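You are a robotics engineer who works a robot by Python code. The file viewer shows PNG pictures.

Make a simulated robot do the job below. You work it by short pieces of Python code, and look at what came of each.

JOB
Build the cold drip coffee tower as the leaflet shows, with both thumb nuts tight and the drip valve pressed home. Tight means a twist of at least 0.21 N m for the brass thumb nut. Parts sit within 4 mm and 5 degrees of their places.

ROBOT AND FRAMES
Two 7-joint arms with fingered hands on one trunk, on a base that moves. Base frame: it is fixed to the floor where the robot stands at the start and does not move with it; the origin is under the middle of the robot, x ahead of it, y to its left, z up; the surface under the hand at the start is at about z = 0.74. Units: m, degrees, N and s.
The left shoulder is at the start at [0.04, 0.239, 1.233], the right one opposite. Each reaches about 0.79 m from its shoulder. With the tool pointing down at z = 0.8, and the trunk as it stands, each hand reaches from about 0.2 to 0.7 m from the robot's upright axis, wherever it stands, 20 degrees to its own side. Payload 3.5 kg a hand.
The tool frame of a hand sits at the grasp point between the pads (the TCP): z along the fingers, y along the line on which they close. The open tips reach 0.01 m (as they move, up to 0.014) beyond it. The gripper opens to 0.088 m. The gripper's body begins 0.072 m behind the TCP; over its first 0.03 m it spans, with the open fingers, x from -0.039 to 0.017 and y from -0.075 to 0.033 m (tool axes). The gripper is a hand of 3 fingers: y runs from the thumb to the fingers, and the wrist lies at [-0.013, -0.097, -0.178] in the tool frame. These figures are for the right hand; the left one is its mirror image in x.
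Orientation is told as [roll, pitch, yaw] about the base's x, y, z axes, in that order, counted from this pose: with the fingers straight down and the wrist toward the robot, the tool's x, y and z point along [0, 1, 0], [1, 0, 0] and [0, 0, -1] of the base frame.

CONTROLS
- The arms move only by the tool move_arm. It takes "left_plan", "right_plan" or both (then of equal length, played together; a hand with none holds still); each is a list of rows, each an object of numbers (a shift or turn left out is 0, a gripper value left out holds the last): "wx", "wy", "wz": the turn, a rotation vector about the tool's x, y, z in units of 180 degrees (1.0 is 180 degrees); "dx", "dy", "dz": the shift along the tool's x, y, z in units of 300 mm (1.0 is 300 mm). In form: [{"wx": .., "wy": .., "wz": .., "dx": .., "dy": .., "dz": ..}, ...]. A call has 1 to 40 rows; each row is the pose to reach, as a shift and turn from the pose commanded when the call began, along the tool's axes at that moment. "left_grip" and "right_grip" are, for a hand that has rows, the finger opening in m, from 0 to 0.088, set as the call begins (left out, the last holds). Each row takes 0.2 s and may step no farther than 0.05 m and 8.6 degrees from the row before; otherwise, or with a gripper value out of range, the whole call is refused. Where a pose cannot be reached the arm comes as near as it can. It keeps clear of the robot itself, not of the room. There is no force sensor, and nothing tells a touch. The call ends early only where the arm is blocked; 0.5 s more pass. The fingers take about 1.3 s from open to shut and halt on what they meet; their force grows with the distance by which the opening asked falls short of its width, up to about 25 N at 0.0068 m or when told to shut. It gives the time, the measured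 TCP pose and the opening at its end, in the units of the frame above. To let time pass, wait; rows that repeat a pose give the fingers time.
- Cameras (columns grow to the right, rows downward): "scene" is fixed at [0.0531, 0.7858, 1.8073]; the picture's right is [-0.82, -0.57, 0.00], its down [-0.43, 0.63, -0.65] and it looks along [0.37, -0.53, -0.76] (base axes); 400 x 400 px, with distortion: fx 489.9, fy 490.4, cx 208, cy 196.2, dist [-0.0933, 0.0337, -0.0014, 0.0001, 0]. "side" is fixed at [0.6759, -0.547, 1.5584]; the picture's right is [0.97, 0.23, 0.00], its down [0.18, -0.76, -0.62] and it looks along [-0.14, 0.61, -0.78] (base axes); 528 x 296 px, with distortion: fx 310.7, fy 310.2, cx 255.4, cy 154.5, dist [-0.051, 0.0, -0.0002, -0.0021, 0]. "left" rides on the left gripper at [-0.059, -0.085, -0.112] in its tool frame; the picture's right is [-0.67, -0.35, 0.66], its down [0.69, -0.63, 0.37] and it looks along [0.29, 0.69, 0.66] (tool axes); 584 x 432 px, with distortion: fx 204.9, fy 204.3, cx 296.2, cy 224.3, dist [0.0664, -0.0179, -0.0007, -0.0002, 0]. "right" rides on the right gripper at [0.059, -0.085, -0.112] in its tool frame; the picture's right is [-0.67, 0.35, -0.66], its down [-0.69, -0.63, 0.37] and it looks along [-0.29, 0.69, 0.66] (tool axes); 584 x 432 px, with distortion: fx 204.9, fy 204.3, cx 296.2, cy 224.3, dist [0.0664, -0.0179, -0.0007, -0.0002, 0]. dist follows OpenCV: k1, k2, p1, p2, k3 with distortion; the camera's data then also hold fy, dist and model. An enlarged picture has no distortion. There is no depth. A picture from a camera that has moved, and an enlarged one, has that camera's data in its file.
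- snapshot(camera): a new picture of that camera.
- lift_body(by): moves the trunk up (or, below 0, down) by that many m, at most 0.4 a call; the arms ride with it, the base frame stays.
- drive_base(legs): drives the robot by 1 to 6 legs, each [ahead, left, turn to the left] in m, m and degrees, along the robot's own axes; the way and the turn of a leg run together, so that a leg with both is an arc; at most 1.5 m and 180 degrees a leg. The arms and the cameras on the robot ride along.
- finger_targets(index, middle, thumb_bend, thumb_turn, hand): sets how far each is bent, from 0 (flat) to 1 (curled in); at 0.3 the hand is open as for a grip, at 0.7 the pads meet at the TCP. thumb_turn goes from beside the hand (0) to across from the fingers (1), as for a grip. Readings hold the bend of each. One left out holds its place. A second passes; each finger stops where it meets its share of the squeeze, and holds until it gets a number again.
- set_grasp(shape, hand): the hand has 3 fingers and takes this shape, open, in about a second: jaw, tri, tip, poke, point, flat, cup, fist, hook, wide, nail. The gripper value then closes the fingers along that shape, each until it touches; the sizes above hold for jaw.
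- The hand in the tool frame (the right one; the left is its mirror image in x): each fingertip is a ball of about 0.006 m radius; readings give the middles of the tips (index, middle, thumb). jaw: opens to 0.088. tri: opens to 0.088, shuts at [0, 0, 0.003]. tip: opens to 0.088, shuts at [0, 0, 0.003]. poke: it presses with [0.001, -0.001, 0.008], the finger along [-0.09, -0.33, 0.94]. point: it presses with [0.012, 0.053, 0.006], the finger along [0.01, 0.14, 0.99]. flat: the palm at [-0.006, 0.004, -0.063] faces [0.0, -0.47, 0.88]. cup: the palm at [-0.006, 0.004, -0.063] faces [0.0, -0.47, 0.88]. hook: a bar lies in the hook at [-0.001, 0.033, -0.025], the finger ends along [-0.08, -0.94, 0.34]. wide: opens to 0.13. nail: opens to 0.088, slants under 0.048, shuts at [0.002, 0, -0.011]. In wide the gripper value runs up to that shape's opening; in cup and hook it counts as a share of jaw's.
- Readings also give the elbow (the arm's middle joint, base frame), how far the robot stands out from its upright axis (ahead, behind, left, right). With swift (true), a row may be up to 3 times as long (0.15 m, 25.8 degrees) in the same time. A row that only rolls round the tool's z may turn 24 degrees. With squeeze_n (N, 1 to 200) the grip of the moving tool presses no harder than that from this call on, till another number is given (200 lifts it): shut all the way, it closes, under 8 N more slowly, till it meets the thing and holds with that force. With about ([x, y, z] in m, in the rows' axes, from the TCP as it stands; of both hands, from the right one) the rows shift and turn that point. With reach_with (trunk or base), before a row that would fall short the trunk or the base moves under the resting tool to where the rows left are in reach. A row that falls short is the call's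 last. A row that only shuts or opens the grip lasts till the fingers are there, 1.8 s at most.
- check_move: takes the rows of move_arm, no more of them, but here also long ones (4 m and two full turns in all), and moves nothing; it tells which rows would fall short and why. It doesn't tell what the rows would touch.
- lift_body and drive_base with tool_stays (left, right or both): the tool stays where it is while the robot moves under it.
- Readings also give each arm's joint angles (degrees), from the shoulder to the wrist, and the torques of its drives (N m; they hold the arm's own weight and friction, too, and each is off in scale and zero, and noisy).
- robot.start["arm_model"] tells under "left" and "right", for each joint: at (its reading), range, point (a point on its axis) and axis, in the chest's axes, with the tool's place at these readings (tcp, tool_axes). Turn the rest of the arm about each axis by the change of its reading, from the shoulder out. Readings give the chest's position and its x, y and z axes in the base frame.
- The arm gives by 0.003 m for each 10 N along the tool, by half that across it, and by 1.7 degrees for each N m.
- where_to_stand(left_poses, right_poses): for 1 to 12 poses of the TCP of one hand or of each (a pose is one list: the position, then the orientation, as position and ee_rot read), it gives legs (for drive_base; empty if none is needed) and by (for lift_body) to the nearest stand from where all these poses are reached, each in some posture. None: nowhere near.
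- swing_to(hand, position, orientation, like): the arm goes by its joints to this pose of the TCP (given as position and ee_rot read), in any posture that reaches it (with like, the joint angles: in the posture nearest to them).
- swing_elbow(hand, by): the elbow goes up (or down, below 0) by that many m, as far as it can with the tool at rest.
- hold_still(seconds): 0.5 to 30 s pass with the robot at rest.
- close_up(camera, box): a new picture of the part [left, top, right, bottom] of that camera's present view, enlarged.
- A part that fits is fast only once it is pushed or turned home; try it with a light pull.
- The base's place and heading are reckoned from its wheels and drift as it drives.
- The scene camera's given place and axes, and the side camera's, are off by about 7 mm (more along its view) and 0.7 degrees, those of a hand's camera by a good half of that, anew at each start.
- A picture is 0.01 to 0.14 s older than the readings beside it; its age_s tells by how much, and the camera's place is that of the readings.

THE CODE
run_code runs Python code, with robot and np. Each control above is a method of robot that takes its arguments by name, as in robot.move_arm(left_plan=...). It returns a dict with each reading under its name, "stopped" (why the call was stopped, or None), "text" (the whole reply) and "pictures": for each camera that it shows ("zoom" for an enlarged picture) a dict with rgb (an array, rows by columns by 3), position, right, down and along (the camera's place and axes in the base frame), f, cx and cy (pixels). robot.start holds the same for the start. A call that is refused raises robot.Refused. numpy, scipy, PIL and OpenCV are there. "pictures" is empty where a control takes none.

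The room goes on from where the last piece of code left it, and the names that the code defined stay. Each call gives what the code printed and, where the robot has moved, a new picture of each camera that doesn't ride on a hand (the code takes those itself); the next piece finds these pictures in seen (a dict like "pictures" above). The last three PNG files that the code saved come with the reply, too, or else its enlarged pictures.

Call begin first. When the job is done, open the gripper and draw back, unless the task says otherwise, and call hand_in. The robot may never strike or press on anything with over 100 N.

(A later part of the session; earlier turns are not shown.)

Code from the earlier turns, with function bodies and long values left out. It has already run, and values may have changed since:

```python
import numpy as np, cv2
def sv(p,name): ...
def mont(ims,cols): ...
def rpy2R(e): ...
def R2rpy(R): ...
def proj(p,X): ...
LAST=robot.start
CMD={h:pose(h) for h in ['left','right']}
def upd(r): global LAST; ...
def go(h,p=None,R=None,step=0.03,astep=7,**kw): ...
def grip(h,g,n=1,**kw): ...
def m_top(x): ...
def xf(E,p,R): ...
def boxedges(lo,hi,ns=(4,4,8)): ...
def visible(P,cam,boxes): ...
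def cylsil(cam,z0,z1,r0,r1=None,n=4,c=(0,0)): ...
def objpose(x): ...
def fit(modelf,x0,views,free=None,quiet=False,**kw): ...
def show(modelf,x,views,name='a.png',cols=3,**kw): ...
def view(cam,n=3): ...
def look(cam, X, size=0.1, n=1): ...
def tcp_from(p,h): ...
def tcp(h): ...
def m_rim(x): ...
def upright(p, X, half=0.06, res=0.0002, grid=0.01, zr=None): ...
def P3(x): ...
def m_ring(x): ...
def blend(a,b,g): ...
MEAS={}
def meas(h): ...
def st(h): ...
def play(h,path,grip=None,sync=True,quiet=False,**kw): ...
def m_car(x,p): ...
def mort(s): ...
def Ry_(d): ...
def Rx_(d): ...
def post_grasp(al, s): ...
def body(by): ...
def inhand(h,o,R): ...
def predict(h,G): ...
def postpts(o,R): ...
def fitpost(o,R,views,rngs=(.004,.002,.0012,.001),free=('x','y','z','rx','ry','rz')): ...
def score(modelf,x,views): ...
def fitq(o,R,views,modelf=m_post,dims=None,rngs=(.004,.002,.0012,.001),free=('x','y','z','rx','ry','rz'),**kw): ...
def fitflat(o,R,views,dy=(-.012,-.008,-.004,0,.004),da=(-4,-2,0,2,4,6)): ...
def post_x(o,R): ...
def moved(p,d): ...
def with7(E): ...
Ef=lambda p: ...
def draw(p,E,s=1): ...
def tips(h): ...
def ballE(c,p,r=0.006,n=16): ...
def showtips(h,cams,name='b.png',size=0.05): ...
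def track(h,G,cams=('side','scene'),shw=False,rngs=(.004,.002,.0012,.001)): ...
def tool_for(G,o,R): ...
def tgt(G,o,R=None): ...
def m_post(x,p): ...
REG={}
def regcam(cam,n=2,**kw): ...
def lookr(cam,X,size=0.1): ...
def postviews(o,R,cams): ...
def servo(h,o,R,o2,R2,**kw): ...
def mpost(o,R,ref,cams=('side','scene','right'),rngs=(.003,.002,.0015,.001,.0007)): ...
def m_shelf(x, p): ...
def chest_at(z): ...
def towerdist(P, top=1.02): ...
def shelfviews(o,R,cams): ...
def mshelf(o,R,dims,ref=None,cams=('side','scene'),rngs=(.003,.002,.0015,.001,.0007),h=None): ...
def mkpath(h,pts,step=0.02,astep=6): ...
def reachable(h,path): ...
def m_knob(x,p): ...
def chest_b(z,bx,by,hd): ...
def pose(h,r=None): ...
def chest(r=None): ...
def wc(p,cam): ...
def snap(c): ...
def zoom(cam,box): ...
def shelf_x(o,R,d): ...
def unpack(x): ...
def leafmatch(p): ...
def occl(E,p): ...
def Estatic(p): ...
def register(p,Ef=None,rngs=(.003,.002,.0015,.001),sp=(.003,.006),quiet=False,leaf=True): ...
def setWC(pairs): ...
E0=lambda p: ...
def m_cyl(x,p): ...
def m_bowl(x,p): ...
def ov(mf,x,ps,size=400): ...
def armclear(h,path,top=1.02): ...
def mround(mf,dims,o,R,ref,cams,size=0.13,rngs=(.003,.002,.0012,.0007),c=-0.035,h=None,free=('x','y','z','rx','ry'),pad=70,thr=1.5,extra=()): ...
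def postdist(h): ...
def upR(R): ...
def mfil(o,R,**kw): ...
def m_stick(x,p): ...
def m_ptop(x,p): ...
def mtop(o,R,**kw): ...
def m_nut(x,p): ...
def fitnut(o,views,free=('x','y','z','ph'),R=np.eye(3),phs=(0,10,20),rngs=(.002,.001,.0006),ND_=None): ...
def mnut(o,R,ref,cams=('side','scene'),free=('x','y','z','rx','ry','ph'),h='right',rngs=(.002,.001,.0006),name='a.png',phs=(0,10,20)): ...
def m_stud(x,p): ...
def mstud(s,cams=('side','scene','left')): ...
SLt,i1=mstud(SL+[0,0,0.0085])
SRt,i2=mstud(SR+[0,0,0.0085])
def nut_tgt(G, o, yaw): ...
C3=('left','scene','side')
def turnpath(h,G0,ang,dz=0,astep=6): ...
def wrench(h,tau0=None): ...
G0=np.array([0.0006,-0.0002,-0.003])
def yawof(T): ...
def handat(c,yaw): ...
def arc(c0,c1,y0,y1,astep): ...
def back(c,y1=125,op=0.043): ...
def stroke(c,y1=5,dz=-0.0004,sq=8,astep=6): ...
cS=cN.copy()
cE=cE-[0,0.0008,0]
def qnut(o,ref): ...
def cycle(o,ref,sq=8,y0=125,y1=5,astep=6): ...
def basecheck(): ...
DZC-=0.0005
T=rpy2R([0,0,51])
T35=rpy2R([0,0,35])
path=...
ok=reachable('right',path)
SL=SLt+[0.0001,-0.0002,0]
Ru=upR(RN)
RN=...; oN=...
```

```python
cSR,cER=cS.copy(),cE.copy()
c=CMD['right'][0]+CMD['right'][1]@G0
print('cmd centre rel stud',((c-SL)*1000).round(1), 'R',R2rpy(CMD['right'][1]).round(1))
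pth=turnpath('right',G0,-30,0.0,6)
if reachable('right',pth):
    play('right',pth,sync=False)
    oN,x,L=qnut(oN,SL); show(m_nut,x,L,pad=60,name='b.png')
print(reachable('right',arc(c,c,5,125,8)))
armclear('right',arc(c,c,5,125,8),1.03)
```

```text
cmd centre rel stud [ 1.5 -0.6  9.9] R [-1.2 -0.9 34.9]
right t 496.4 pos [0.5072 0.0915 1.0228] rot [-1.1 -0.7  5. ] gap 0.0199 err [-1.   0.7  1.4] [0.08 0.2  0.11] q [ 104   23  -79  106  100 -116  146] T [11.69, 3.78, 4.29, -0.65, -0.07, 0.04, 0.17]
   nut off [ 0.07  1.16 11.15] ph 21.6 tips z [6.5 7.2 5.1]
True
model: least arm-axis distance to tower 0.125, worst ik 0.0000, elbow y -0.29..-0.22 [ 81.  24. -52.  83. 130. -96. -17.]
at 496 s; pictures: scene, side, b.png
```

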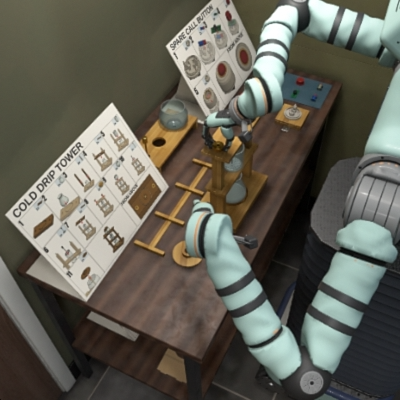

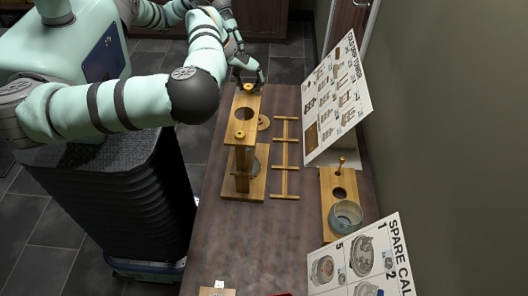

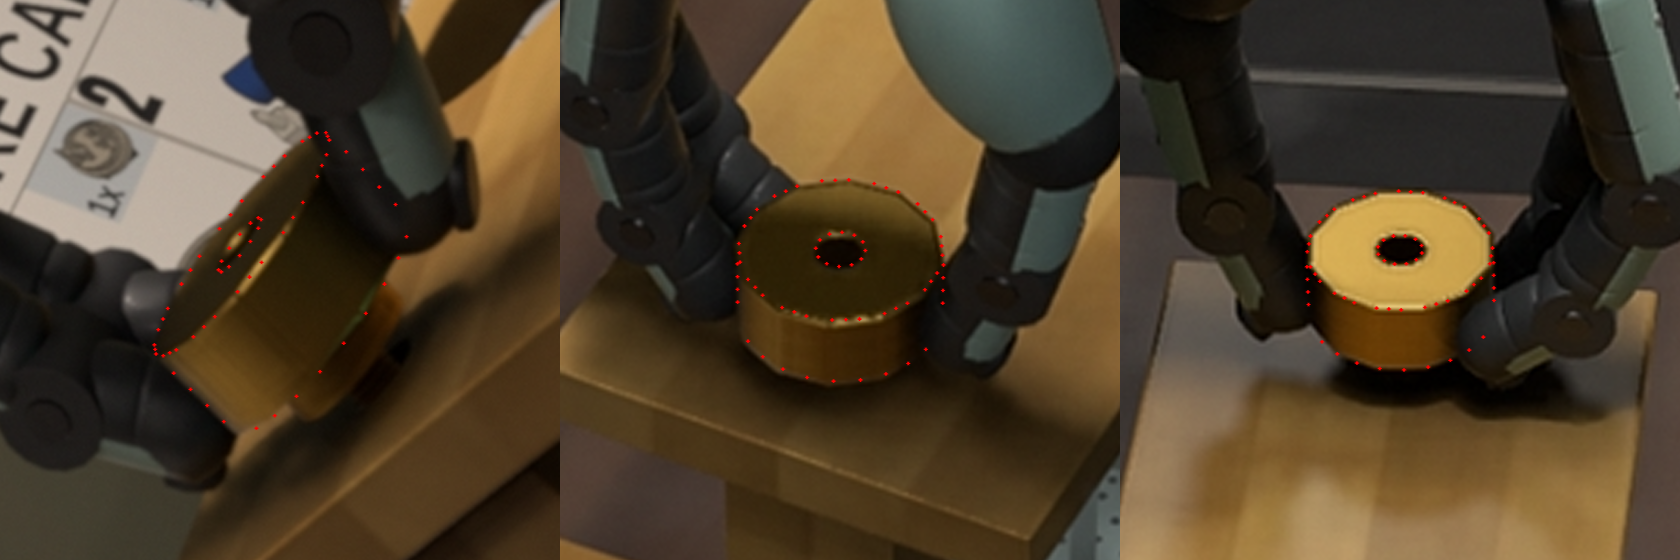

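```python
cE=c+[0,-0.0007,0]; cS=SL+(cSR-SRt); cS[2]=oN[2]
grip('right',0.043,quiet=True)
play('right',arc(c,np.r_[cS[:2],oN[2]+DZC],5,125,8.4),sync=False)
oN,x,L=qnut(oN,SL); show(m_nut,x,L,pad=90,name='b.png')
print(((tips('right')-oN)@MEAS['right'][1]*1000).round(1), ((MEAS['right'][0]+MEAS['right'][1]@G0-oN)*1000).round(1))
```

```text
right t 501.4 pos [0.5052 0.0936 1.0227] rot [  0.   -0.3 124.9] gap 0.0411 err [-2.1  1.   0.1] [ 0.24  0.22 -0.06] q [ 81  24 -52  84 130 -96 -16] T [15.45, 2.95, 5.33, 1.5, 0.3, 0.21, 0.11]
   nut off [ 1.13 -0.19 10.97] ph 3.8 tips z [7.  6.4 5.7]
[[  7.9  31.1   7. ]
 [ -7.1  30.7   6.4]
 [  1.5 -25.1   5.7]] [-2.7  1.2  0.3]
at 501 s; pictures: scene, side, b.png
```

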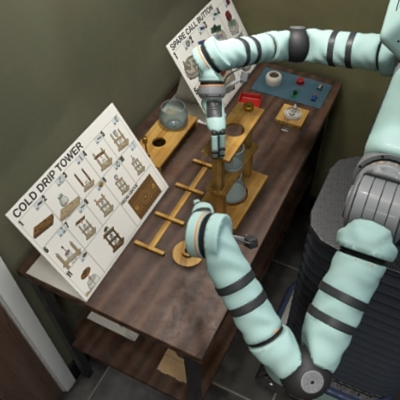

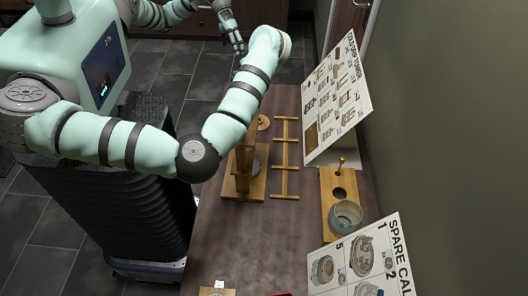

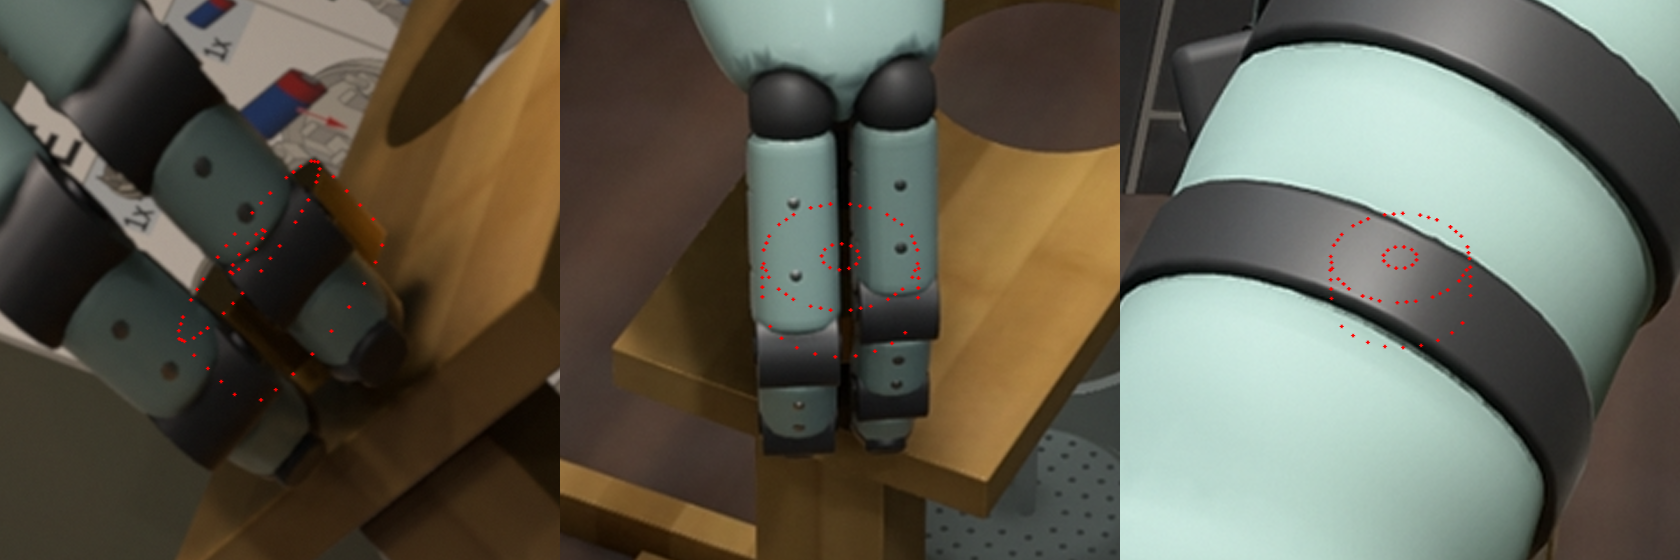

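```python
oN=SL+[0,0,0.0111]
cS[:2]+=[0.0012,-0.0007]
a=np.r_[cS[:2],oN[2]+DZC]; b=np.r_[cE[:2],oN[2]+DZC-0.00033]
play('right',[handat(a,125)],sync=False)
grip('right',0.0,squeeze_n=8)
play('right',arc(a,b,125,5,6),sync=False)
oN,x,L=qnut(oN-[0,0,0.0003],SL); cE[:2]-=0.4*np.clip((oN-SL)[:2],-0.002,0.002)
for k in range(2):
    oN,x,L=cycle(oN,SL)
show(m_nut,x,L,pad=60,name='b.png')
```

```text
right t 502.0 pos [0.5073 0.0918 1.0217] rot [  0.2  -0.4 124.9] gap 0.0411 err [-1.1 -0.1 -0.9] [ 0.19  0.37 -0.11] q [ 81  24 -52  84 130 -96 -16] T [15.44, 3.18, 5.49, 1.53, 0.23, 0.3, 0.11]
right t 503.3 pos [0.5073 0.092  1.0215] rot [  0.2  -0.3 124.9] gap 0.0198 err [-1.1  0.  -1.1] [ 0.18  0.32 -0.12] q [ 81  24 -52  84 130 -96 -16] T [14.62, 3.32, 5.61, 1.4, 0.14, 0.29, 0.13]
right t 507.9 pos [0.509  0.0898 1.0211] rot [-0.1  0.2  4.9] gap 0.0192 err [ 0.9 -0.3 -1.2] [-0.09  0.15 -0.09] q [ 103   24  -79  106   99 -114  145] T [13.01, 4.49, 6.05, -0.83, -0.69, -0.16, 0.19]
   nut off [ 1.64  1.38 10.7 ] ph 2.1 tips z [7.6 6.3 6.4]
right t 518.7 pos [0.5077 0.0898 1.0208] rot [-0.1  0.2  5. ] gap 0.0179 err [ 0.2  0.2 -1. ] [-0.16  0.22 -0.03] q [ 106   24  -81  107  100 -112  145] T [13.27, 4.33, 6.29, -0.56, -0.56, -0.09, 0.06]
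   nut off [ 0.08  1.3  10.61] ph 25.4 tips z [7.9 7.7 7.1]
right t 529.4 pos [0.5086 0.0897 1.0205] rot [0.2 0.2 5. ] gap 0.0196 err [ 1.1  0.6 -1.3] [0.17 0.18 0.02] q [ 105   24  -81  106   99 -111  145] T [13.95, 4.31, 6.25, -1.41, -0.66, -0.34, 0.12]
   nut off [ 2.28  0.8  10.22] ph 24.9 tips z [6.9 7.2 6.5]
at 529 s; pictures: scene, side, b.png
```

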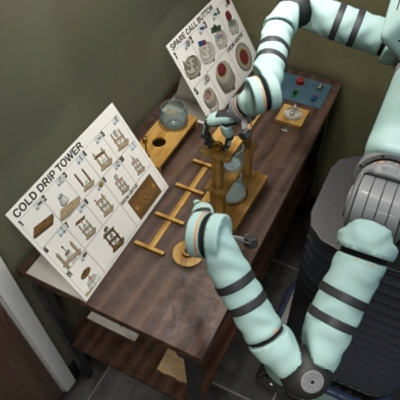

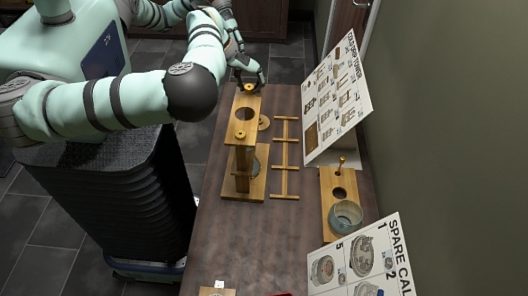

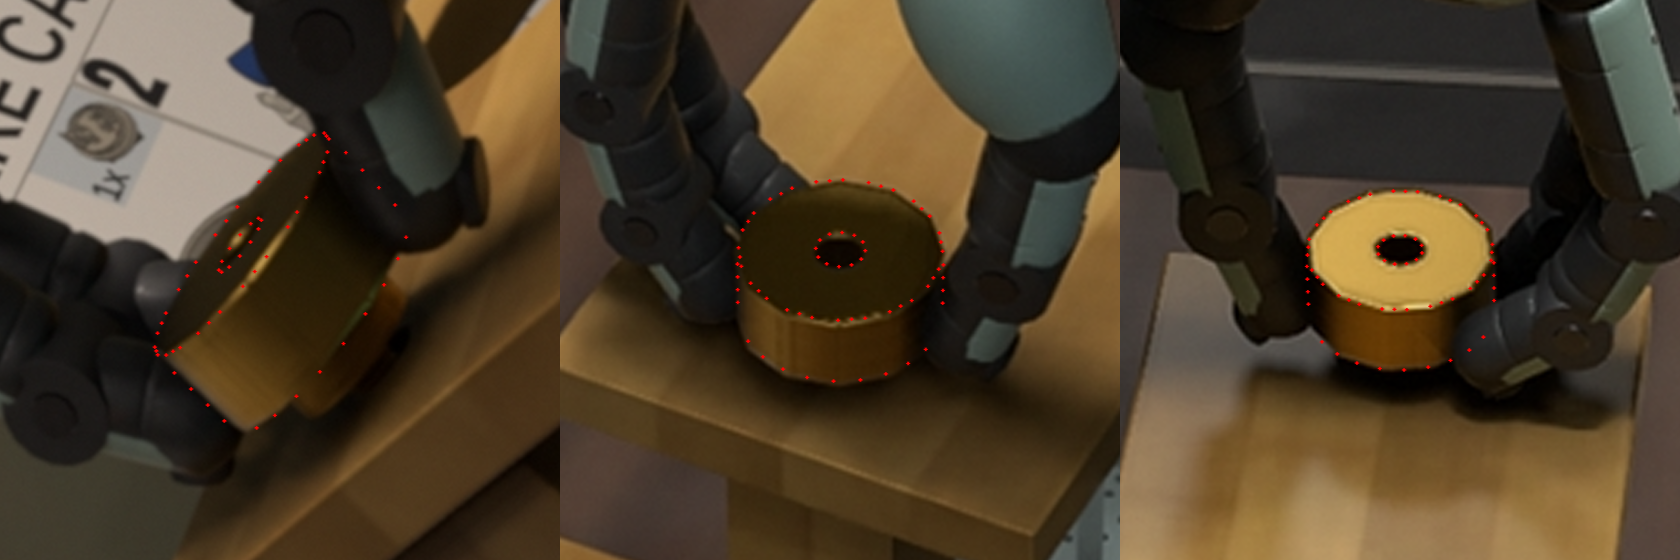

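```python
DZC+=0.0005
for k in range(8):
    oN,x,L=cycle(oN,SL)
    if oN[2]-SL[2]<0.0078 or LAST['right_finger_gap']<0.016 or np.linalg.norm((oN-SL)[:2])>0.004: break
show(m_nut,x,L,pad=60,name='b.png'); basecheck()
```

```text
right t 540.6 pos [0.5064 0.0892 1.0208] rot [-0.2  0.1  4.9] gap 0.0206 err [-0.2  0.4 -1. ] [-0.17  0.1  -0.1 ] q [ 107   25  -83  107   99 -109  145] T [13.41, 4.25, 5.87, -1.2, -0.42, -0.24, 0.13]
   nut off [0.06 1.   9.61] ph 9.2 tips z [6.6 6.1 5.3]
right t 551.0 pos [0.5058 0.09   1.021 ] rot [-0.1  0.1  5. ] gap 0.0202 err [-0.8  1.6 -0.3] [-0.13  0.1  -0.01] q [ 108   25  -84  107   99 -108  145] T [12.67, 3.78, 5.21, -0.79, -0.07, 0.03, 0.14]
   nut off [-0.48  0.28  9.39] ph 2.0 tips z [6.8 6.  5.8]
right t 561.9 pos [0.5064 0.0892 1.0209] rot [-0.1 -0.   4.9] gap 0.0224 err [-0.4  1.  -0.2] [-0.08 -0.02 -0.11] q [ 109   25  -84  107   99 -107  145] T [13.82, 4.35, 5.66, -1.34, -0.45, -0.3, 0.16]
   nut off [0.66 1.1  9.05] ph 2.1 tips z [5.3 5.9 4.8]
right t 572.3 pos [0.5045 0.0885 1.0206] rot [0.1 0.3 5. ] gap 0.0196 err [-2.   0.7 -0.1] [ 0.09  0.35 -0.02] q [ 110   25  -85  108  100 -105  144] T [13.39, 3.86, 5.46, -1.15, -0.28, -0.15, 0.14]
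   nut off [-1.21  0.56  8.76] ph 16.5 tips z [5.5 5.6 5.7]
right t 582.9 pos [0.5067 0.0886 1.0205] rot [0.  0.2 4.9] gap 0.019 err [-0.4  1.1  0.1] [ 0.03  0.18 -0.05] q [ 110   25  -86  107   99 -105  144] T [13.56, 4.36, 5.27, -1.7, -0.42, -0.38, 0.12]
   nut off [ 0.23 -1.37  8.36] ph 13.8 tips z [6.9 5.5 5.2]
right t 593.3 pos [0.5071 0.0879 1.0195] rot [-0.1 -0.   4.9] gap 0.0179 err [ 0.1 -0.2 -0.5] [-0.1  -0.03 -0.15] q [ 112   25  -88  107   99 -103  144] T [13.58, 4.67, 5.16, -1.38, -0.28, -0.39, 0.18]
   nut off [ 0.93 -1.12  8.08] ph 17.9 tips z [7.  6.2 6.3]
right t 603.8 pos [0.5059 0.0892 1.0201] rot [0.1 0.1 4.9] gap 0.0199 err [-0.6  0.7  0.4] [ 0.13  0.11 -0.08] q [ 114   25  -89  107   99 -100  144] T [12.87, 4.24, 5.26, -1.26, -0.26, -0.09, 0.1]
   nut off [-0.47  0.62  7.6 ] ph 23.4 tips z [5.4 5.1 4.7]
base shift mm -0.08 0.17 deg -0.03
at 604 s; pictures: scene, side, b.png
```

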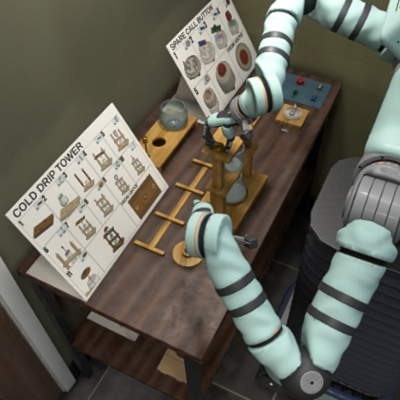

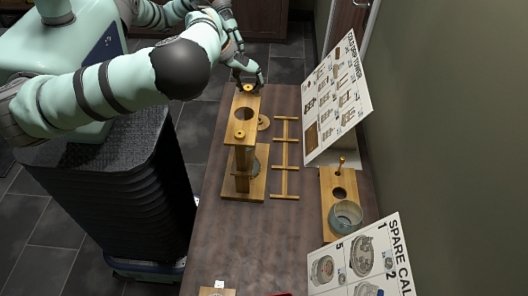

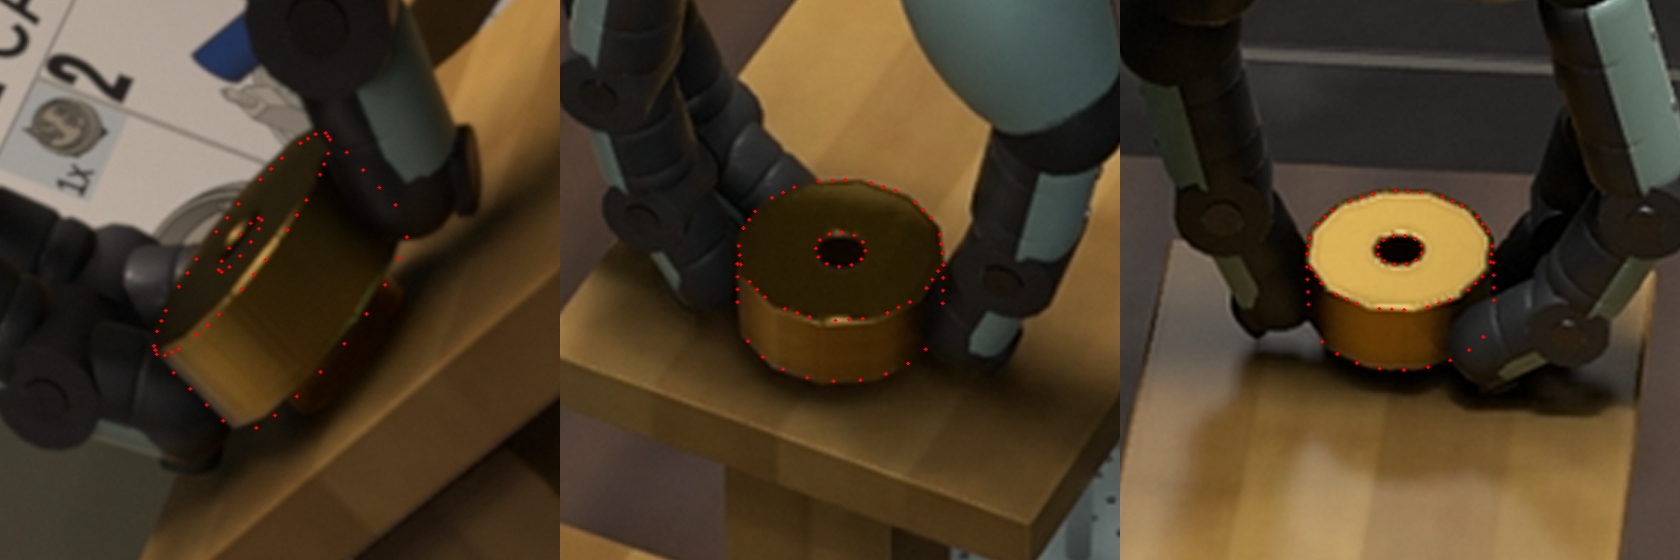

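```python
np.set_printoptions(suppress=True,linewidth=160)
print(wrench('right').round(3))
def tq(n=6,h='right'):
    A=[]
    for k in range(n):
        r=upd(robot.hold_still(seconds=0.5)); A.append(r[h+'_joint torques'])
    return np.array(A)
A=tq(8); print(A.mean(0).round(3),A.std(0).round(3)); print(A[:,6])
r=robot.snapshot(camera='side'); print(r.keys())
grip('right',0.043)
A=tq(8); print(A.mean(0).round(3),A.std(0).round(3)); print(A[:,6])
print(LAST['right_bend'])
oN,x,L=qnut(oN,SL)
```

```text
[[ 0.054  0.361 -0.132 -0.32  -0.152 -0.133  0.007]
 [ 0.126 -0.228  0.263 -0.06  -0.087  0.106  0.03 ]
 [ 0.371  0.189  0.294 -0.103 -0.092 -0.059  0.008]
 [ 0.167  0.336  0.941 -0.336 -0.317  0.647  0.601]
 [-0.941 -0.227  0.118  0.212  0.892  0.758  0.053]
 [ 0.295 -0.914  0.317  0.918 -0.322 -0.09  -0.797]]
[12.542  4.269  5.236 -1.196 -0.255 -0.04   0.108] [0.118 0.31  0.213 0.16  0.027 0.034 0.03 ]
[0.09 0.05 0.11 0.12 0.09 0.16 0.12 0.12]
dict_keys(['stopped', 'text', 'taken', 'pictures'])
right t 609.2 pos [0.5057 0.0894 1.0199] rot [0.1 0.2 5. ] gap 0.0414 err [-0.8  0.8  0.1] [ 0.06  0.17 -0.01] q [ 114   25  -89  107   99 -100  144] T [12.94, 5.18, 5.5, -1.1, -0.37, -0.23, 0.13]
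[12.78   4.801  5.361 -1.288 -0.34  -0.221  0.094] [0.146 0.173 0.124 0.164 0.015 0.029 0.029]
[0.09 0.11 0.1  0.11 0.05 0.14 0.05 0.1 ]
[0.5, 0.51, 0.51, 1.0]
   nut off [-0.23  0.5   7.66] ph 24.1 tips z [4.8 4.1 5.2]
at 613 s; pictures: scene, side, 1485_zoom.png, 1486_zoom.png, 1487_zoom.png
```

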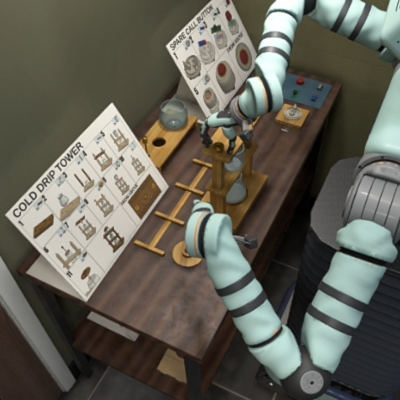

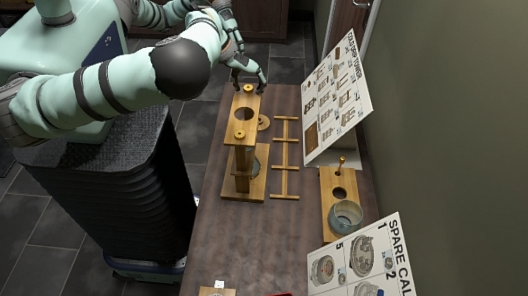

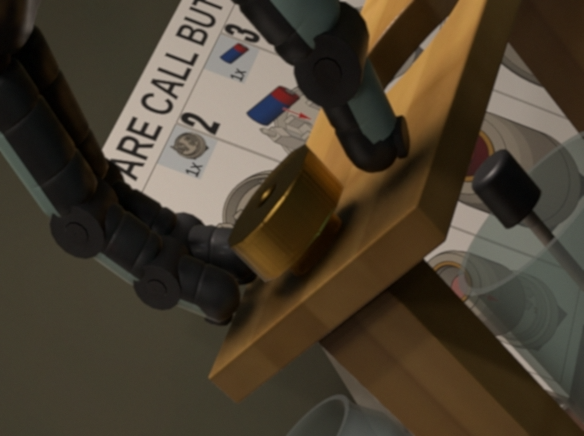

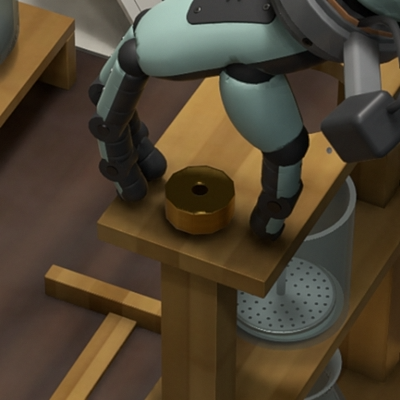

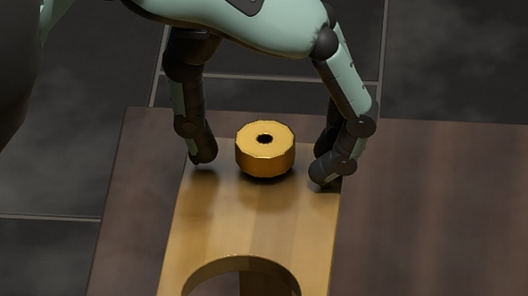

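```python
from scipy.ndimage import map_coordinates, gaussian_filter
def phase1(p,o,near=False):
    v=o-p['position']; th0=np.degrees(np.arctan2(v[1],v[0]))+(180 if near else 0)
    th=np.radians(th0+np.arange(-72,73,1.5)); rr=np.arange(0.0122,0.0152,0.00004)
    z=o[2]-(0.0107 if near else 0.0005)
    X=np.stack([o[0]+np.outer(np.cos(th),rr),o[1]+np.outer(np.sin(th),rr),np.full((len(th),len(rr)),z)],-1)
    u=proj(p,X.reshape(-1,3)); im=p['rgb'].astype(float)
    S=np.stack([map_coordinates(im[...,c],[u[:,1],u[:,0]],order=1,mode='nearest').reshape(len(th),len(rr)) for c in range(3)],-1)
    S=gaussian_filter(S,(0.7,2.5,0)); g=np.linalg.norm(np.gradient(S,axis=1),axis=2)
    g/=g.max(1,keepdims=True)+0.15
    best=(-1,); ph=np.arange(0,30,0.5); res=np.zeros(len(ph))
    sh=[(r0,a) for r0 in np.arange(0.0134,0.0146,0.00008) for a in np.arange(-0.0004,0.00041,0.0001)]
    sh=np.array([(r0,a,b) for r0,a in sh for b in np.arange(-0.0004,0.00041,0.0001)])
    t0=th-np.radians(th0); ii=np.arange(len(th))
    for k,f in enumerate(ph):
        pol=np.cos(np.radians(15))/np.cos(np.radians((np.degrees(th)-f)%30-15))
        r=sh[:,:1]*pol+sh[:,1:2]*np.cos(t0)+sh[:,2:3]*np.sin(t0)
        j=np.clip(np.round((r-rr[0])/0.00004).astype(int),0,len(rr)-1)
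        res[k]=g[ii,j].mean(1).max()
    return ph,res
def phase(o,L):
    out=[];tot=0
    for p in L[1:]:
        ph,res=phase1(p,o); c=(res*np.exp(1j*np.radians(ph*12))).mean()
        out.append((round(np.degrees(np.angle(c))/12%30,1),round(abs(c),3))); tot+=c
    return round(np.degrees(np.angle(tot))/12%30,1),out
print(phase(oN,L))
L2=[lookr(c,oN+[0,0,-0.006],0.05) for c in C3]; print(phase(oN,L2))
def west(d,h='right'):
    J=wrench(h).T; sg=np.array([0.5,0.5,0.4,0.3,0.04,0.04,0.015]); pr=np.array([5,5,5,0.03,0.03,1.0])
    A=np.vstack([J/sg[:,None],np.diag(1/pr)]); b=np.r_[d/sg,np.zeros(6)]
    w=np.linalg.lstsq(A,b,rcond=None)[0]; return w,np.sqrt(np.linalg.inv(A.T@A)[5,5])
print(west(np.array([12.542,4.269,5.236,-1.196,-0.255,-0.04,0.108])-A.mean(0)))
```

```text
(np.float64(23.1), [(np.float64(23.0), np.float64(0.052)), (np.float64(23.2), np.float64(0.043))])
(np.float64(23.4), [(np.float64(23.5), np.float64(0.052)), (np.float64(23.4), np.float64(0.041))])
(array([-0.3067,  0.7196, -1.064 , -0.0005,  0.0007, -0.004 ]), np.float64(0.026544208711259575))
at 613 s; pictures: 1489_zoom.png, 1490_zoom.png, 1491_zoom.png
```

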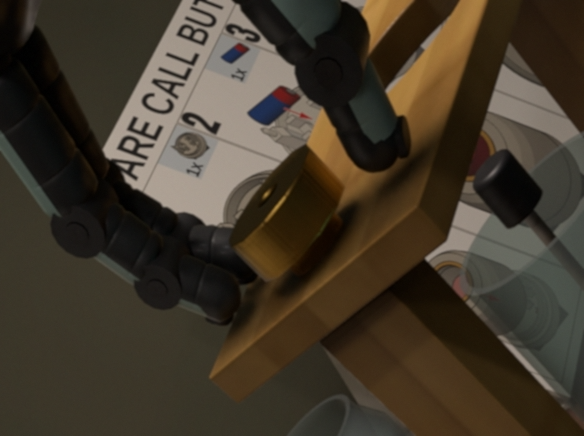

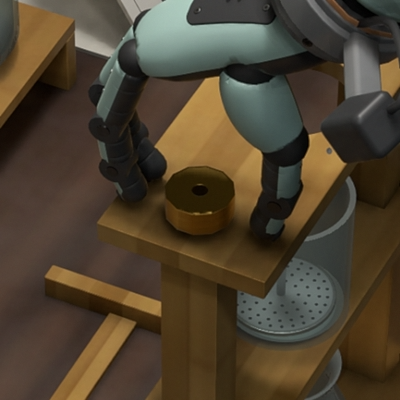

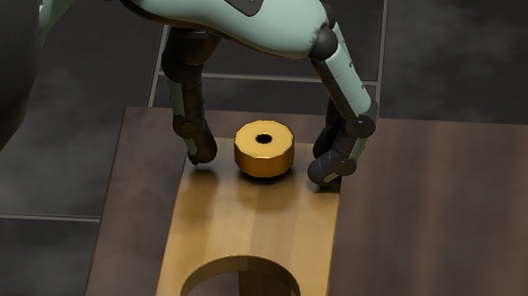

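```python
def rdnut(o,ref,n=2,tag=''):
    L=[lookr(c,o+[0,0,-0.006],0.05) for c in C3]
    ph,det=phase(o,L)
    x=fitnut(o,L,free=('x','y','z'),phs=(ph,),rngs=(.002,.001,.0006)); o=P3(x)
    ph,det=phase(o,L)
    t=np.vstack([LAST['right_joint torques'],tq(n)]).mean(0) if n else np.array(LAST['right_joint torques'])
    print('%s yaw %.0f off %s ph %.1f (%.1f %.1f) gap %.4f T567 %s bend %s'%(tag,yawof(CMD['right'][1]),((o-ref)*1000).round(2),ph,det[0][0],det[1][0],LAST['right_finger_gap'],t[4:].round(2),LAST['right_bend']))
    return o,ph,t,L,x
cM=np.r_[0.5*(cS[:2]+cE[:2]),0]
def short(o,ref,sq,y0,y1,inc,dz=-0.0003,n=2,stopfrac=0.5):
    global cM
    grip('right',0.043,quiet=True)
    c0=CMD['right'][0]+CMD['right'][1]@G0; a=np.r_[cM[:2],o[2]+dz]
    play('right',arc(c0,a,yawof(CMD['right'][1]),y0,8.4),sync=False,quiet=True)
    grip('right',0.0,squeeze_n=sq,quiet=True)
    o,ph,t,L,x=rdnut(o,ref,n,'grip'); y=y0
    while y>y1+0.1:
        cM[:2]-=0.4*np.clip((o-ref)[:2],-0.002,0.002); b=np.r_[cM[:2],o[2]+dz]
        play('right',arc(a,b,y,y-inc,4),sync=False,quiet=True); a=b; y-=inc
        p0=ph; o,ph,t,L,x=rdnut(o,ref,n,'    ')
        d=(p0-ph+7)%30-7
        if d<stopfrac*inc or LAST['right_finger_gap']<0.016: print('nut lags: turned',round(d,1)); return o,L,x,True
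    return o,L,x,False
for k in range(3):
    oN,L,x,done=short(oN,SL,12,58,10,12)
    if done: break
show(m_nut,x,L,pad=60,name='b.png')
```

```text
grip yaw 58 off [-0.52 -0.54  8.  ] ph 23.4 (24.9 20.9) gap 0.0204 T567 [-0.27  0.23  0.12] bend [0.6, 0.62, 0.6, 1.0]
     yaw 46 off [0.35 0.7  7.68] ph 13.3 (13.4 13.2) gap 0.0218 T567 [-0.57  0.13  0.17] bend [0.6, 0.62, 0.6, 1.0]
     yaw 34 off [-0.09  0.38  7.98] ph 2.1 (2.0 2.1) gap 0.0220 T567 [-0.49 -0.07  0.15] bend [0.6, 0.62, 0.59, 1.0]
     yaw 22 off [0.21 0.63 7.64] ph 19.2 (19.0 19.6) gap 0.0220 T567 [-0.71 -0.2   0.16] bend [0.6, 0.62, 0.59, 1.0]
     yaw 10 off [0.26 1.51 7.67] ph 9.5 (9.4 9.5) gap 0.0202 T567 [-0.62 -0.26  0.15] bend [0.59, 0.63, 0.6, 1.0]
no reg for left
grip yaw 58 off [-0.9  -1.46  7.67] ph 8.1 (7.9 8.7) gap 0.0191 T567 [-0.19  0.16  0.11] bend [0.61, 0.63, 0.59, 1.0]
no reg for left
     yaw 46 off [-0.14  0.04  7.54] ph 0.1 (29.8 0.7) gap 0.0192 T567 [-0.34  0.11  0.16] bend [0.61, 0.63, 0.59, 1.0]
no reg for left
     yaw 34 off [-0.22  0.78  7.52] ph 17.0 (16.9 17.2) gap 0.0192 T567 [-0.42  0.    0.13] bend [0.61, 0.64, 0.59, 1.0]
no reg for left
     yaw 22 off [-0.25  0.53  7.49] ph 6.1 (6.1 6.1) gap 0.0187 T567 [-0.48 -0.25  0.11] bend [0.61, 0.63, 0.59, 1.0]
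no reg for left
     yaw 10 off [-0.42  1.25  7.52] ph 24.4 (24.0 24.8) gap 0.0187 T567 [-0.6  -0.23  0.14] bend [0.61, 0.63, 0.59, 1.0]
no reg for left
grip yaw 58 off [-1.35 -1.36  7.56] ph 23.8 (23.9 23.7) gap 0.0170 T567 [-0.11  0.18  0.12] bend [0.6, 0.65, 0.6, 1.0]
     yaw 46 off [-0.17 -0.23  7.65] ph 17.1 (17.6 16.3) gap 0.0174 T567 [-0.14  0.06  0.11] bend [0.61, 0.64, 0.6, 1.0]
no reg for left
     yaw 34 off [-0.33  0.85  7.36] ph 3.8 (3.6 4.1) gap 0.0173 T567 [-0.31 -0.01  0.13] bend [0.61, 0.64, 0.6, 1.0]
     yaw 22 off [-0.06  1.45  7.67] ph 20.5 (21.4 19.6) gap 0.0173 T567 [-0.41 -0.02  0.15] bend [0.61, 0.64, 0.6, 1.0]
no reg for left
     yaw 10 off [0.7  1.15 7.43] ph 8.7 (9.6 7.8) gap 0.0180 T567 [-0.34 -0.17  0.14] bend [0.61, 0.64, 0.6, 1.0]
at 655 s; pictures: scene, side, b.png
```

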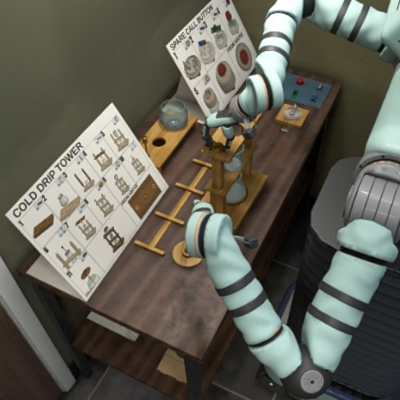

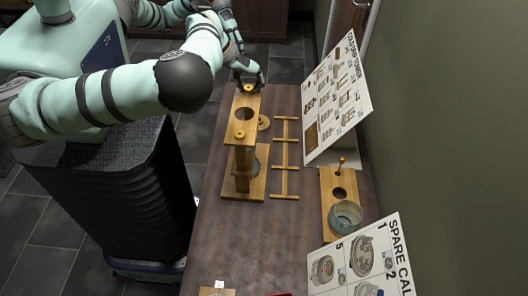

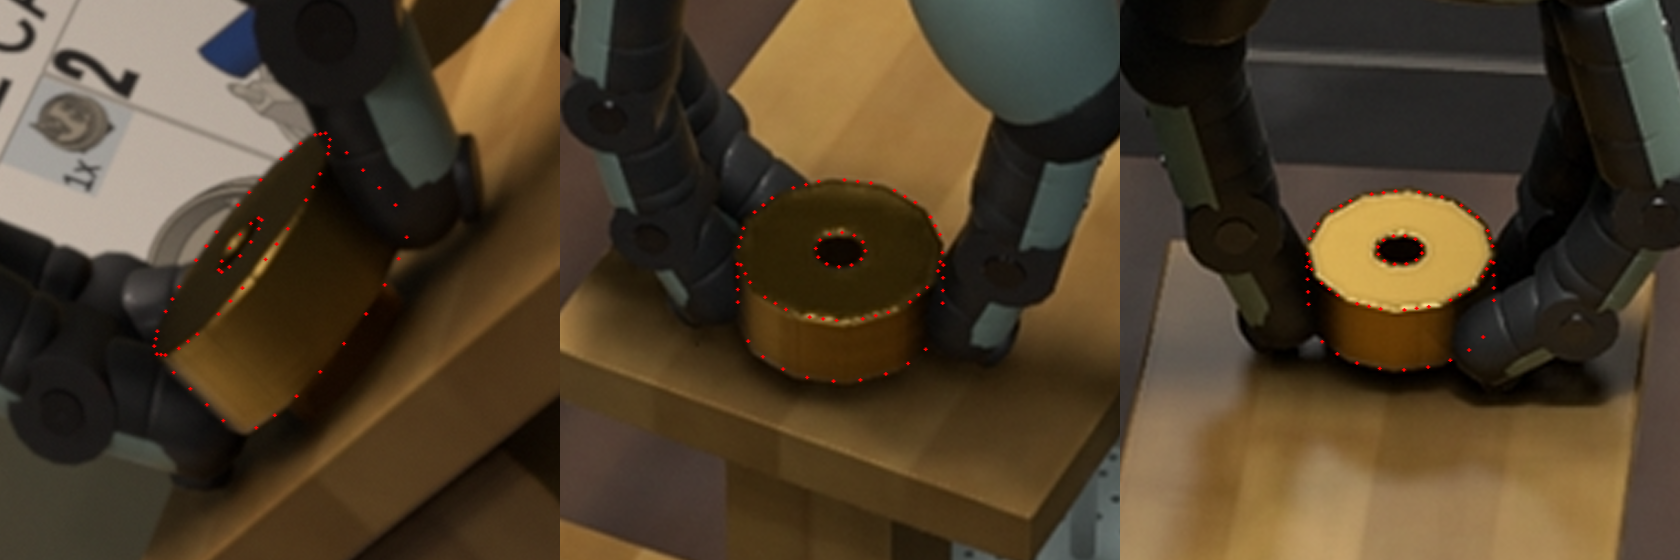

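```python
print(((tips('right')-oN)@MEAS['right'][1]*1000).round(1).tolist(), (MEAS['right'][1].T@(oN-MEAS['right'][0])*1000).round(1))
print('cM',((cM-SL)*1000).round(1)[:2], 'cE',((cE-SL)*1000).round(1)[:2],'cS',((cS-SL)*1000).round(1)[:2])
grip('right',0.043)
st('left')
old=REG['left'][2]['position'].copy()
q=regcam('left',3); print(((q['position']-old)*1000).round(1))
oN,ph,t,L,x=rdnut(oN,SL,4)
print(((tips('right')-oN)@MEAS['right'][1]*1000).round(1).tolist(), (MEAS['right'][1].T@(oN-MEAS['right'][0])*1000).round(1))
showtips('right',('side','scene','left'))
```

```text
[[3.6, 13.3, 6.0], [-11.3, 11.6, 5.7], [-3.4, -19.5, 5.4]] [ 3.7  1.7 -2. ]
cM [ 2.2 -2.6] cE [ 0.1 -3.2] cS [ 1.6 -0.6]
right t 656.0 pos [0.5087 0.0897 1.0174] rot [ 0.1 -0.   9.8] gap 0.0426 err [-0.3  0.8 -1.4] [ 0.07 -0.03 -0.16] q [ 110   26  -86  108   95 -100  138] T [13.14, 4.4, 5.4, -1.43, -0.39, -0.17, 0.05]
left t 656.0 pos [0.3999 0.3013 0.9984] rot [ -0.1  -9.8 -44.8] gap 0.0834 err [ 0.7  1.8 -0.9] [-0.02  0.08  0.06] q [   3   51   24  132  120 -102   11] T [4.51, 7.55, 4.94, 1.26, 0.18, 0.53, -0.02]
reg world mm [-0.6  0.5  0.8] deg [ 0.08  0.05 -0.02] n 332 73 med 0.35 0.07
[-0.2  0.7 -0.3]
 yaw 10 off [-0.21  1.06  7.36] ph 8.5 (8.3 8.7) gap 0.0426 T567 [-0.37 -0.19  0.1 ] bend [0.51, 0.51, 0.51, 1.0]
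[[4.5, 29.0, 7.8], [-11.4, 28.8, 7.2], [-3.5, -27.7, 7.9]] [ 3.7 -1.8 -4.4]
at 658 s; pictures: scene, side, b.png
```

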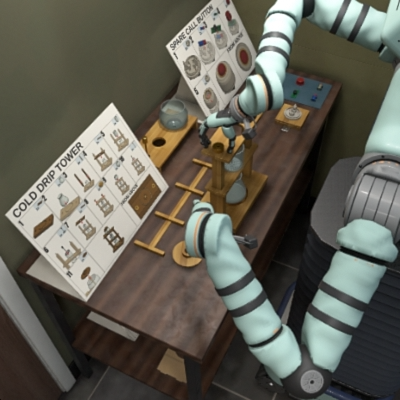

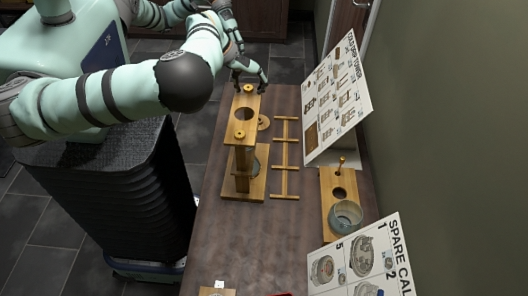

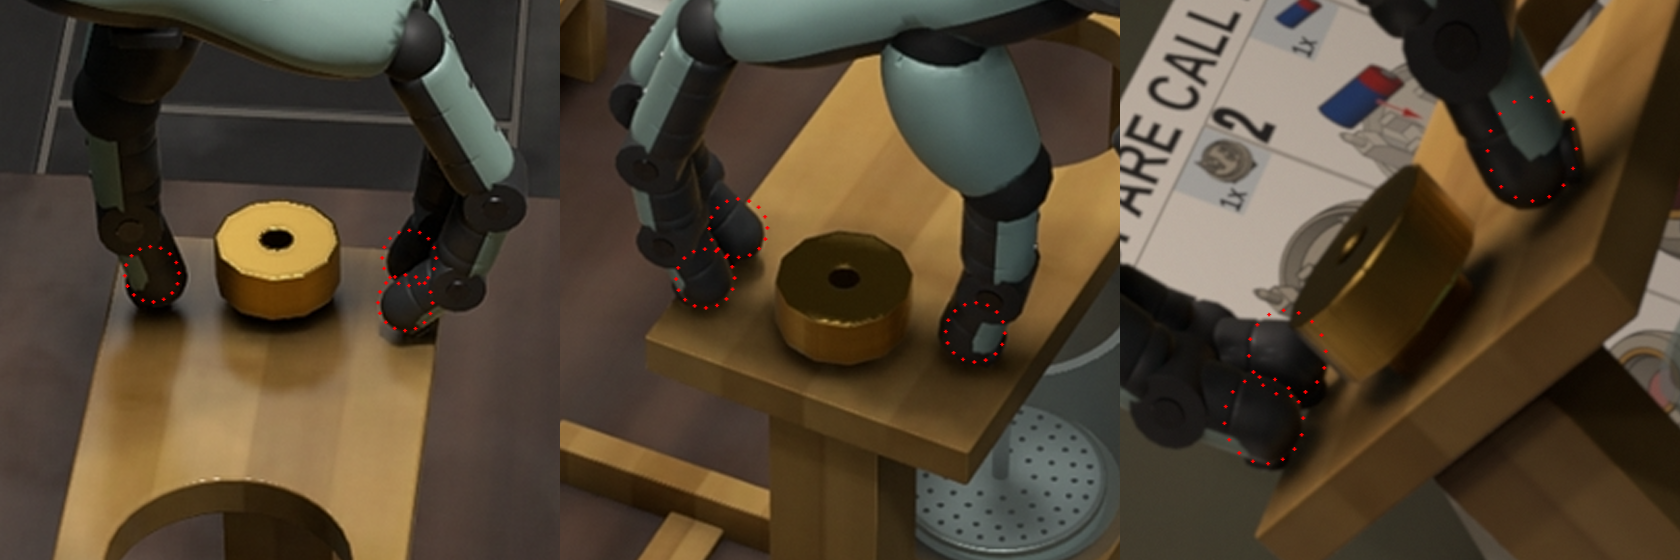

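```python
GT=np.array([-0.0012,0.0,-0.0024]); OFF=np.zeros(3)
def hat(c,yaw): T=rpy2R([0,0,yaw]); return c-T@GT,T
def arc2(c0,c1,y0,y1,astep):
    n=max(1,int(np.ceil(abs(y1-y0)/astep))); return [hat(c0+(c1-c0)*k/n,y0+(y1-y0)*k/n) for k in range(1,n+1)]
def inh(o): return (MEAS['right'][1].T@(o-MEAS['right'][0])*1000).round(1)
def regrip(o,ref,sq,y0,n=2):
    global OFF
    grip('right',0.043,quiet=True)
    c0=CMD['right'][0]+CMD['right'][1]@GT
    play('right',arc2(c0,o+OFF,yawof(CMD['right'][1]),y0,8.4),sync=False,quiet=True); meas('right')
    o,ph,t0,L,x=rdnut(o,ref,n,'open')
    e=o-(MEAS['right'][0]+MEAS['right'][1]@GT)
    c=CMD['right'][0]+CMD['right'][1]@GT+0.6*e; OFF=0.5*OFF+0.5*(c-o)
    if np.linalg.norm(e)>0.001: play('right',[hat(c,y0)],sync=False,quiet=True)
    grip('right',0.0,squeeze_n=sq,quiet=True); meas('right')
    o,ph,t,L,x=rdnut(o,ref,n,'grip'); print('     in hand',inh(o))
    return o,ph,t0,L,x
def twist(o,ref,inc,n=2):
    c=CMD['right'][0]+CMD['right'][1]@GT; y=yawof(CMD['right'][1])
    play('right',arc2(c,c,y,y-inc,4),sync=False,quiet=True); meas('right')
    r=rdnut(o,ref,n,'    '); print('     in hand',inh(r[0])); return r
def short(o,ref,sq,y0,y1,inc,n=2,stopfrac=0.5):
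    o,ph,t0,L,x=regrip(o,ref,sq,y0,n)
    for k in range(int(round((y0-y1)/inc))):
        p0=ph; o,ph,t,L,x=twist(o,ref,inc,n); d=(p0-ph+7)%30-7
        if d<stopfrac*inc or LAST['right_finger_gap']<0.016: print('nut lags: turned',round(d,1)); return o,L,x,True
    return o,L,x,False
for k in range(3):
    oN,L,x,done=short(oN,SL,12,54,6,12)
    if done: break
show(m_nut,x,L,pad=60,name='b.png')
```

```text
open yaw 54 off [-0.16  1.01  7.37] ph 8.2 (8.7 7.2) gap 0.0426 T567 [-0.26  0.11  0.15] bend [0.51, 0.51, 0.51, 1.0]
grip yaw 54 off [-0.26 -0.01  7.31] ph 7.6 (8.0 7.0) gap 0.0209 T567 [-0.26  0.06  0.09] bend [0.64, 0.62, 0.58, 1.0]
     in hand [-1.8 -1.7 -3.3]
     yaw 42 off [-0.36 -0.15  7.32] ph 28.4 (28.8 27.7) gap 0.0202 T567 [-0.33  0.04  0.13] bend [0.64, 0.62, 0.6, 1.0]
     in hand [-2.4 -1.5 -2.9]
     yaw 30 off [-1.38 -0.18  7.61] ph 17.4 (17.7 16.9) gap 0.0202 T567 [-0.41 -0.02  0.1 ] bend [0.64, 0.62, 0.6, 1.0]
     in hand [-3.  -1.7 -3.1]
     yaw 18 off [-1.58  0.69  7.51] ph 6.1 (6.5 5.7) gap 0.0219 T567 [-0.47 -0.1   0.16] bend [0.64, 0.62, 0.59, 1.0]
     in hand [-2.3 -0.5 -2.2]
     yaw 6 off [-1.91  1.07  7.46] ph 22.5 (22.1 22.9) gap 0.0199 T567 [-0.36 -0.04  0.12] bend [0.63, 0.62, 0.6, 1.0]
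     in hand [-1.8 -0.6 -2.4]
open yaw 54 off [-0.43  0.73  7.24] ph 22.8 (22.3 23.8) gap 0.0431 T567 [-0.28  0.09  0.11] bend [0.5, 0.5, 0.51, 1.0]
grip yaw 54 off [-0.33  0.15  7.23] ph 22.7 (23.4 21.5) gap 0.0195 T567 [-0.23  0.09  0.11] bend [0.62, 0.6, 0.6, 1.0]
     in hand [-3.7  0.6 -3.3]
     yaw 42 off [ 0.35 -0.25  7.21] ph 13.3 (13.2 13.5) gap 0.0190 T567 [-0.46 -0.11  0.12] bend [0.63, 0.6, 0.6, 1.0]
     in hand [-3.7  1.1 -1.6]
     yaw 30 off [-0.3  -0.31  7.2 ] ph 0.2 (0.5 29.7) gap 0.0189 T567 [-0.42 -0.11  0.11] bend [0.62, 0.6, 0.6, 1.0]
     in hand [-2.7  0.1 -2.9]
     yaw 18 off [-0.93 -0.74  7.26] ph 19.7 (20.4 18.2) gap 0.0197 T567 [-0.37 -0.29  0.08] bend [0.63, 0.6, 0.6, 1.0]
     in hand [-3.8 -0.4 -2.7]
     yaw 6 off [-1.19 -1.06  7.2 ] ph 8.7 (8.7 8.7) gap 0.0200 T567 [-0.26 -0.43  0.1 ] bend [0.63, 0.61, 0.59, 1.0]
     in hand [-3.4  0.5 -2.1]
open yaw 54 off [-0.32 -0.12  7.22] ph 8.0 (8.4 7.2) gap 0.0430 T567 [-0.24  0.12  0.1 ] bend [0.51, 0.51, 0.5, 1.0]
grip yaw 54 off [-0.2  -0.15  7.09] ph 7.9 (8.1 7.5) gap 0.0225 T567 [-0.42  0.11  0.12] bend [0.62, 0.61, 0.59, 1.0]
     in hand [-1.5  0.7 -3.1]
     yaw 42 off [ 0.98 -0.35  7.17] ph 2.2 (2.5 1.8) gap 0.0211 T567 [-0.4  -0.13  0.1 ] bend [0.62, 0.61, 0.6, 1.0]
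     in hand [-2.6  2.2 -2.5]
nut lags: turned 5.7
at 697 s; pictures: scene, side, b.png
```

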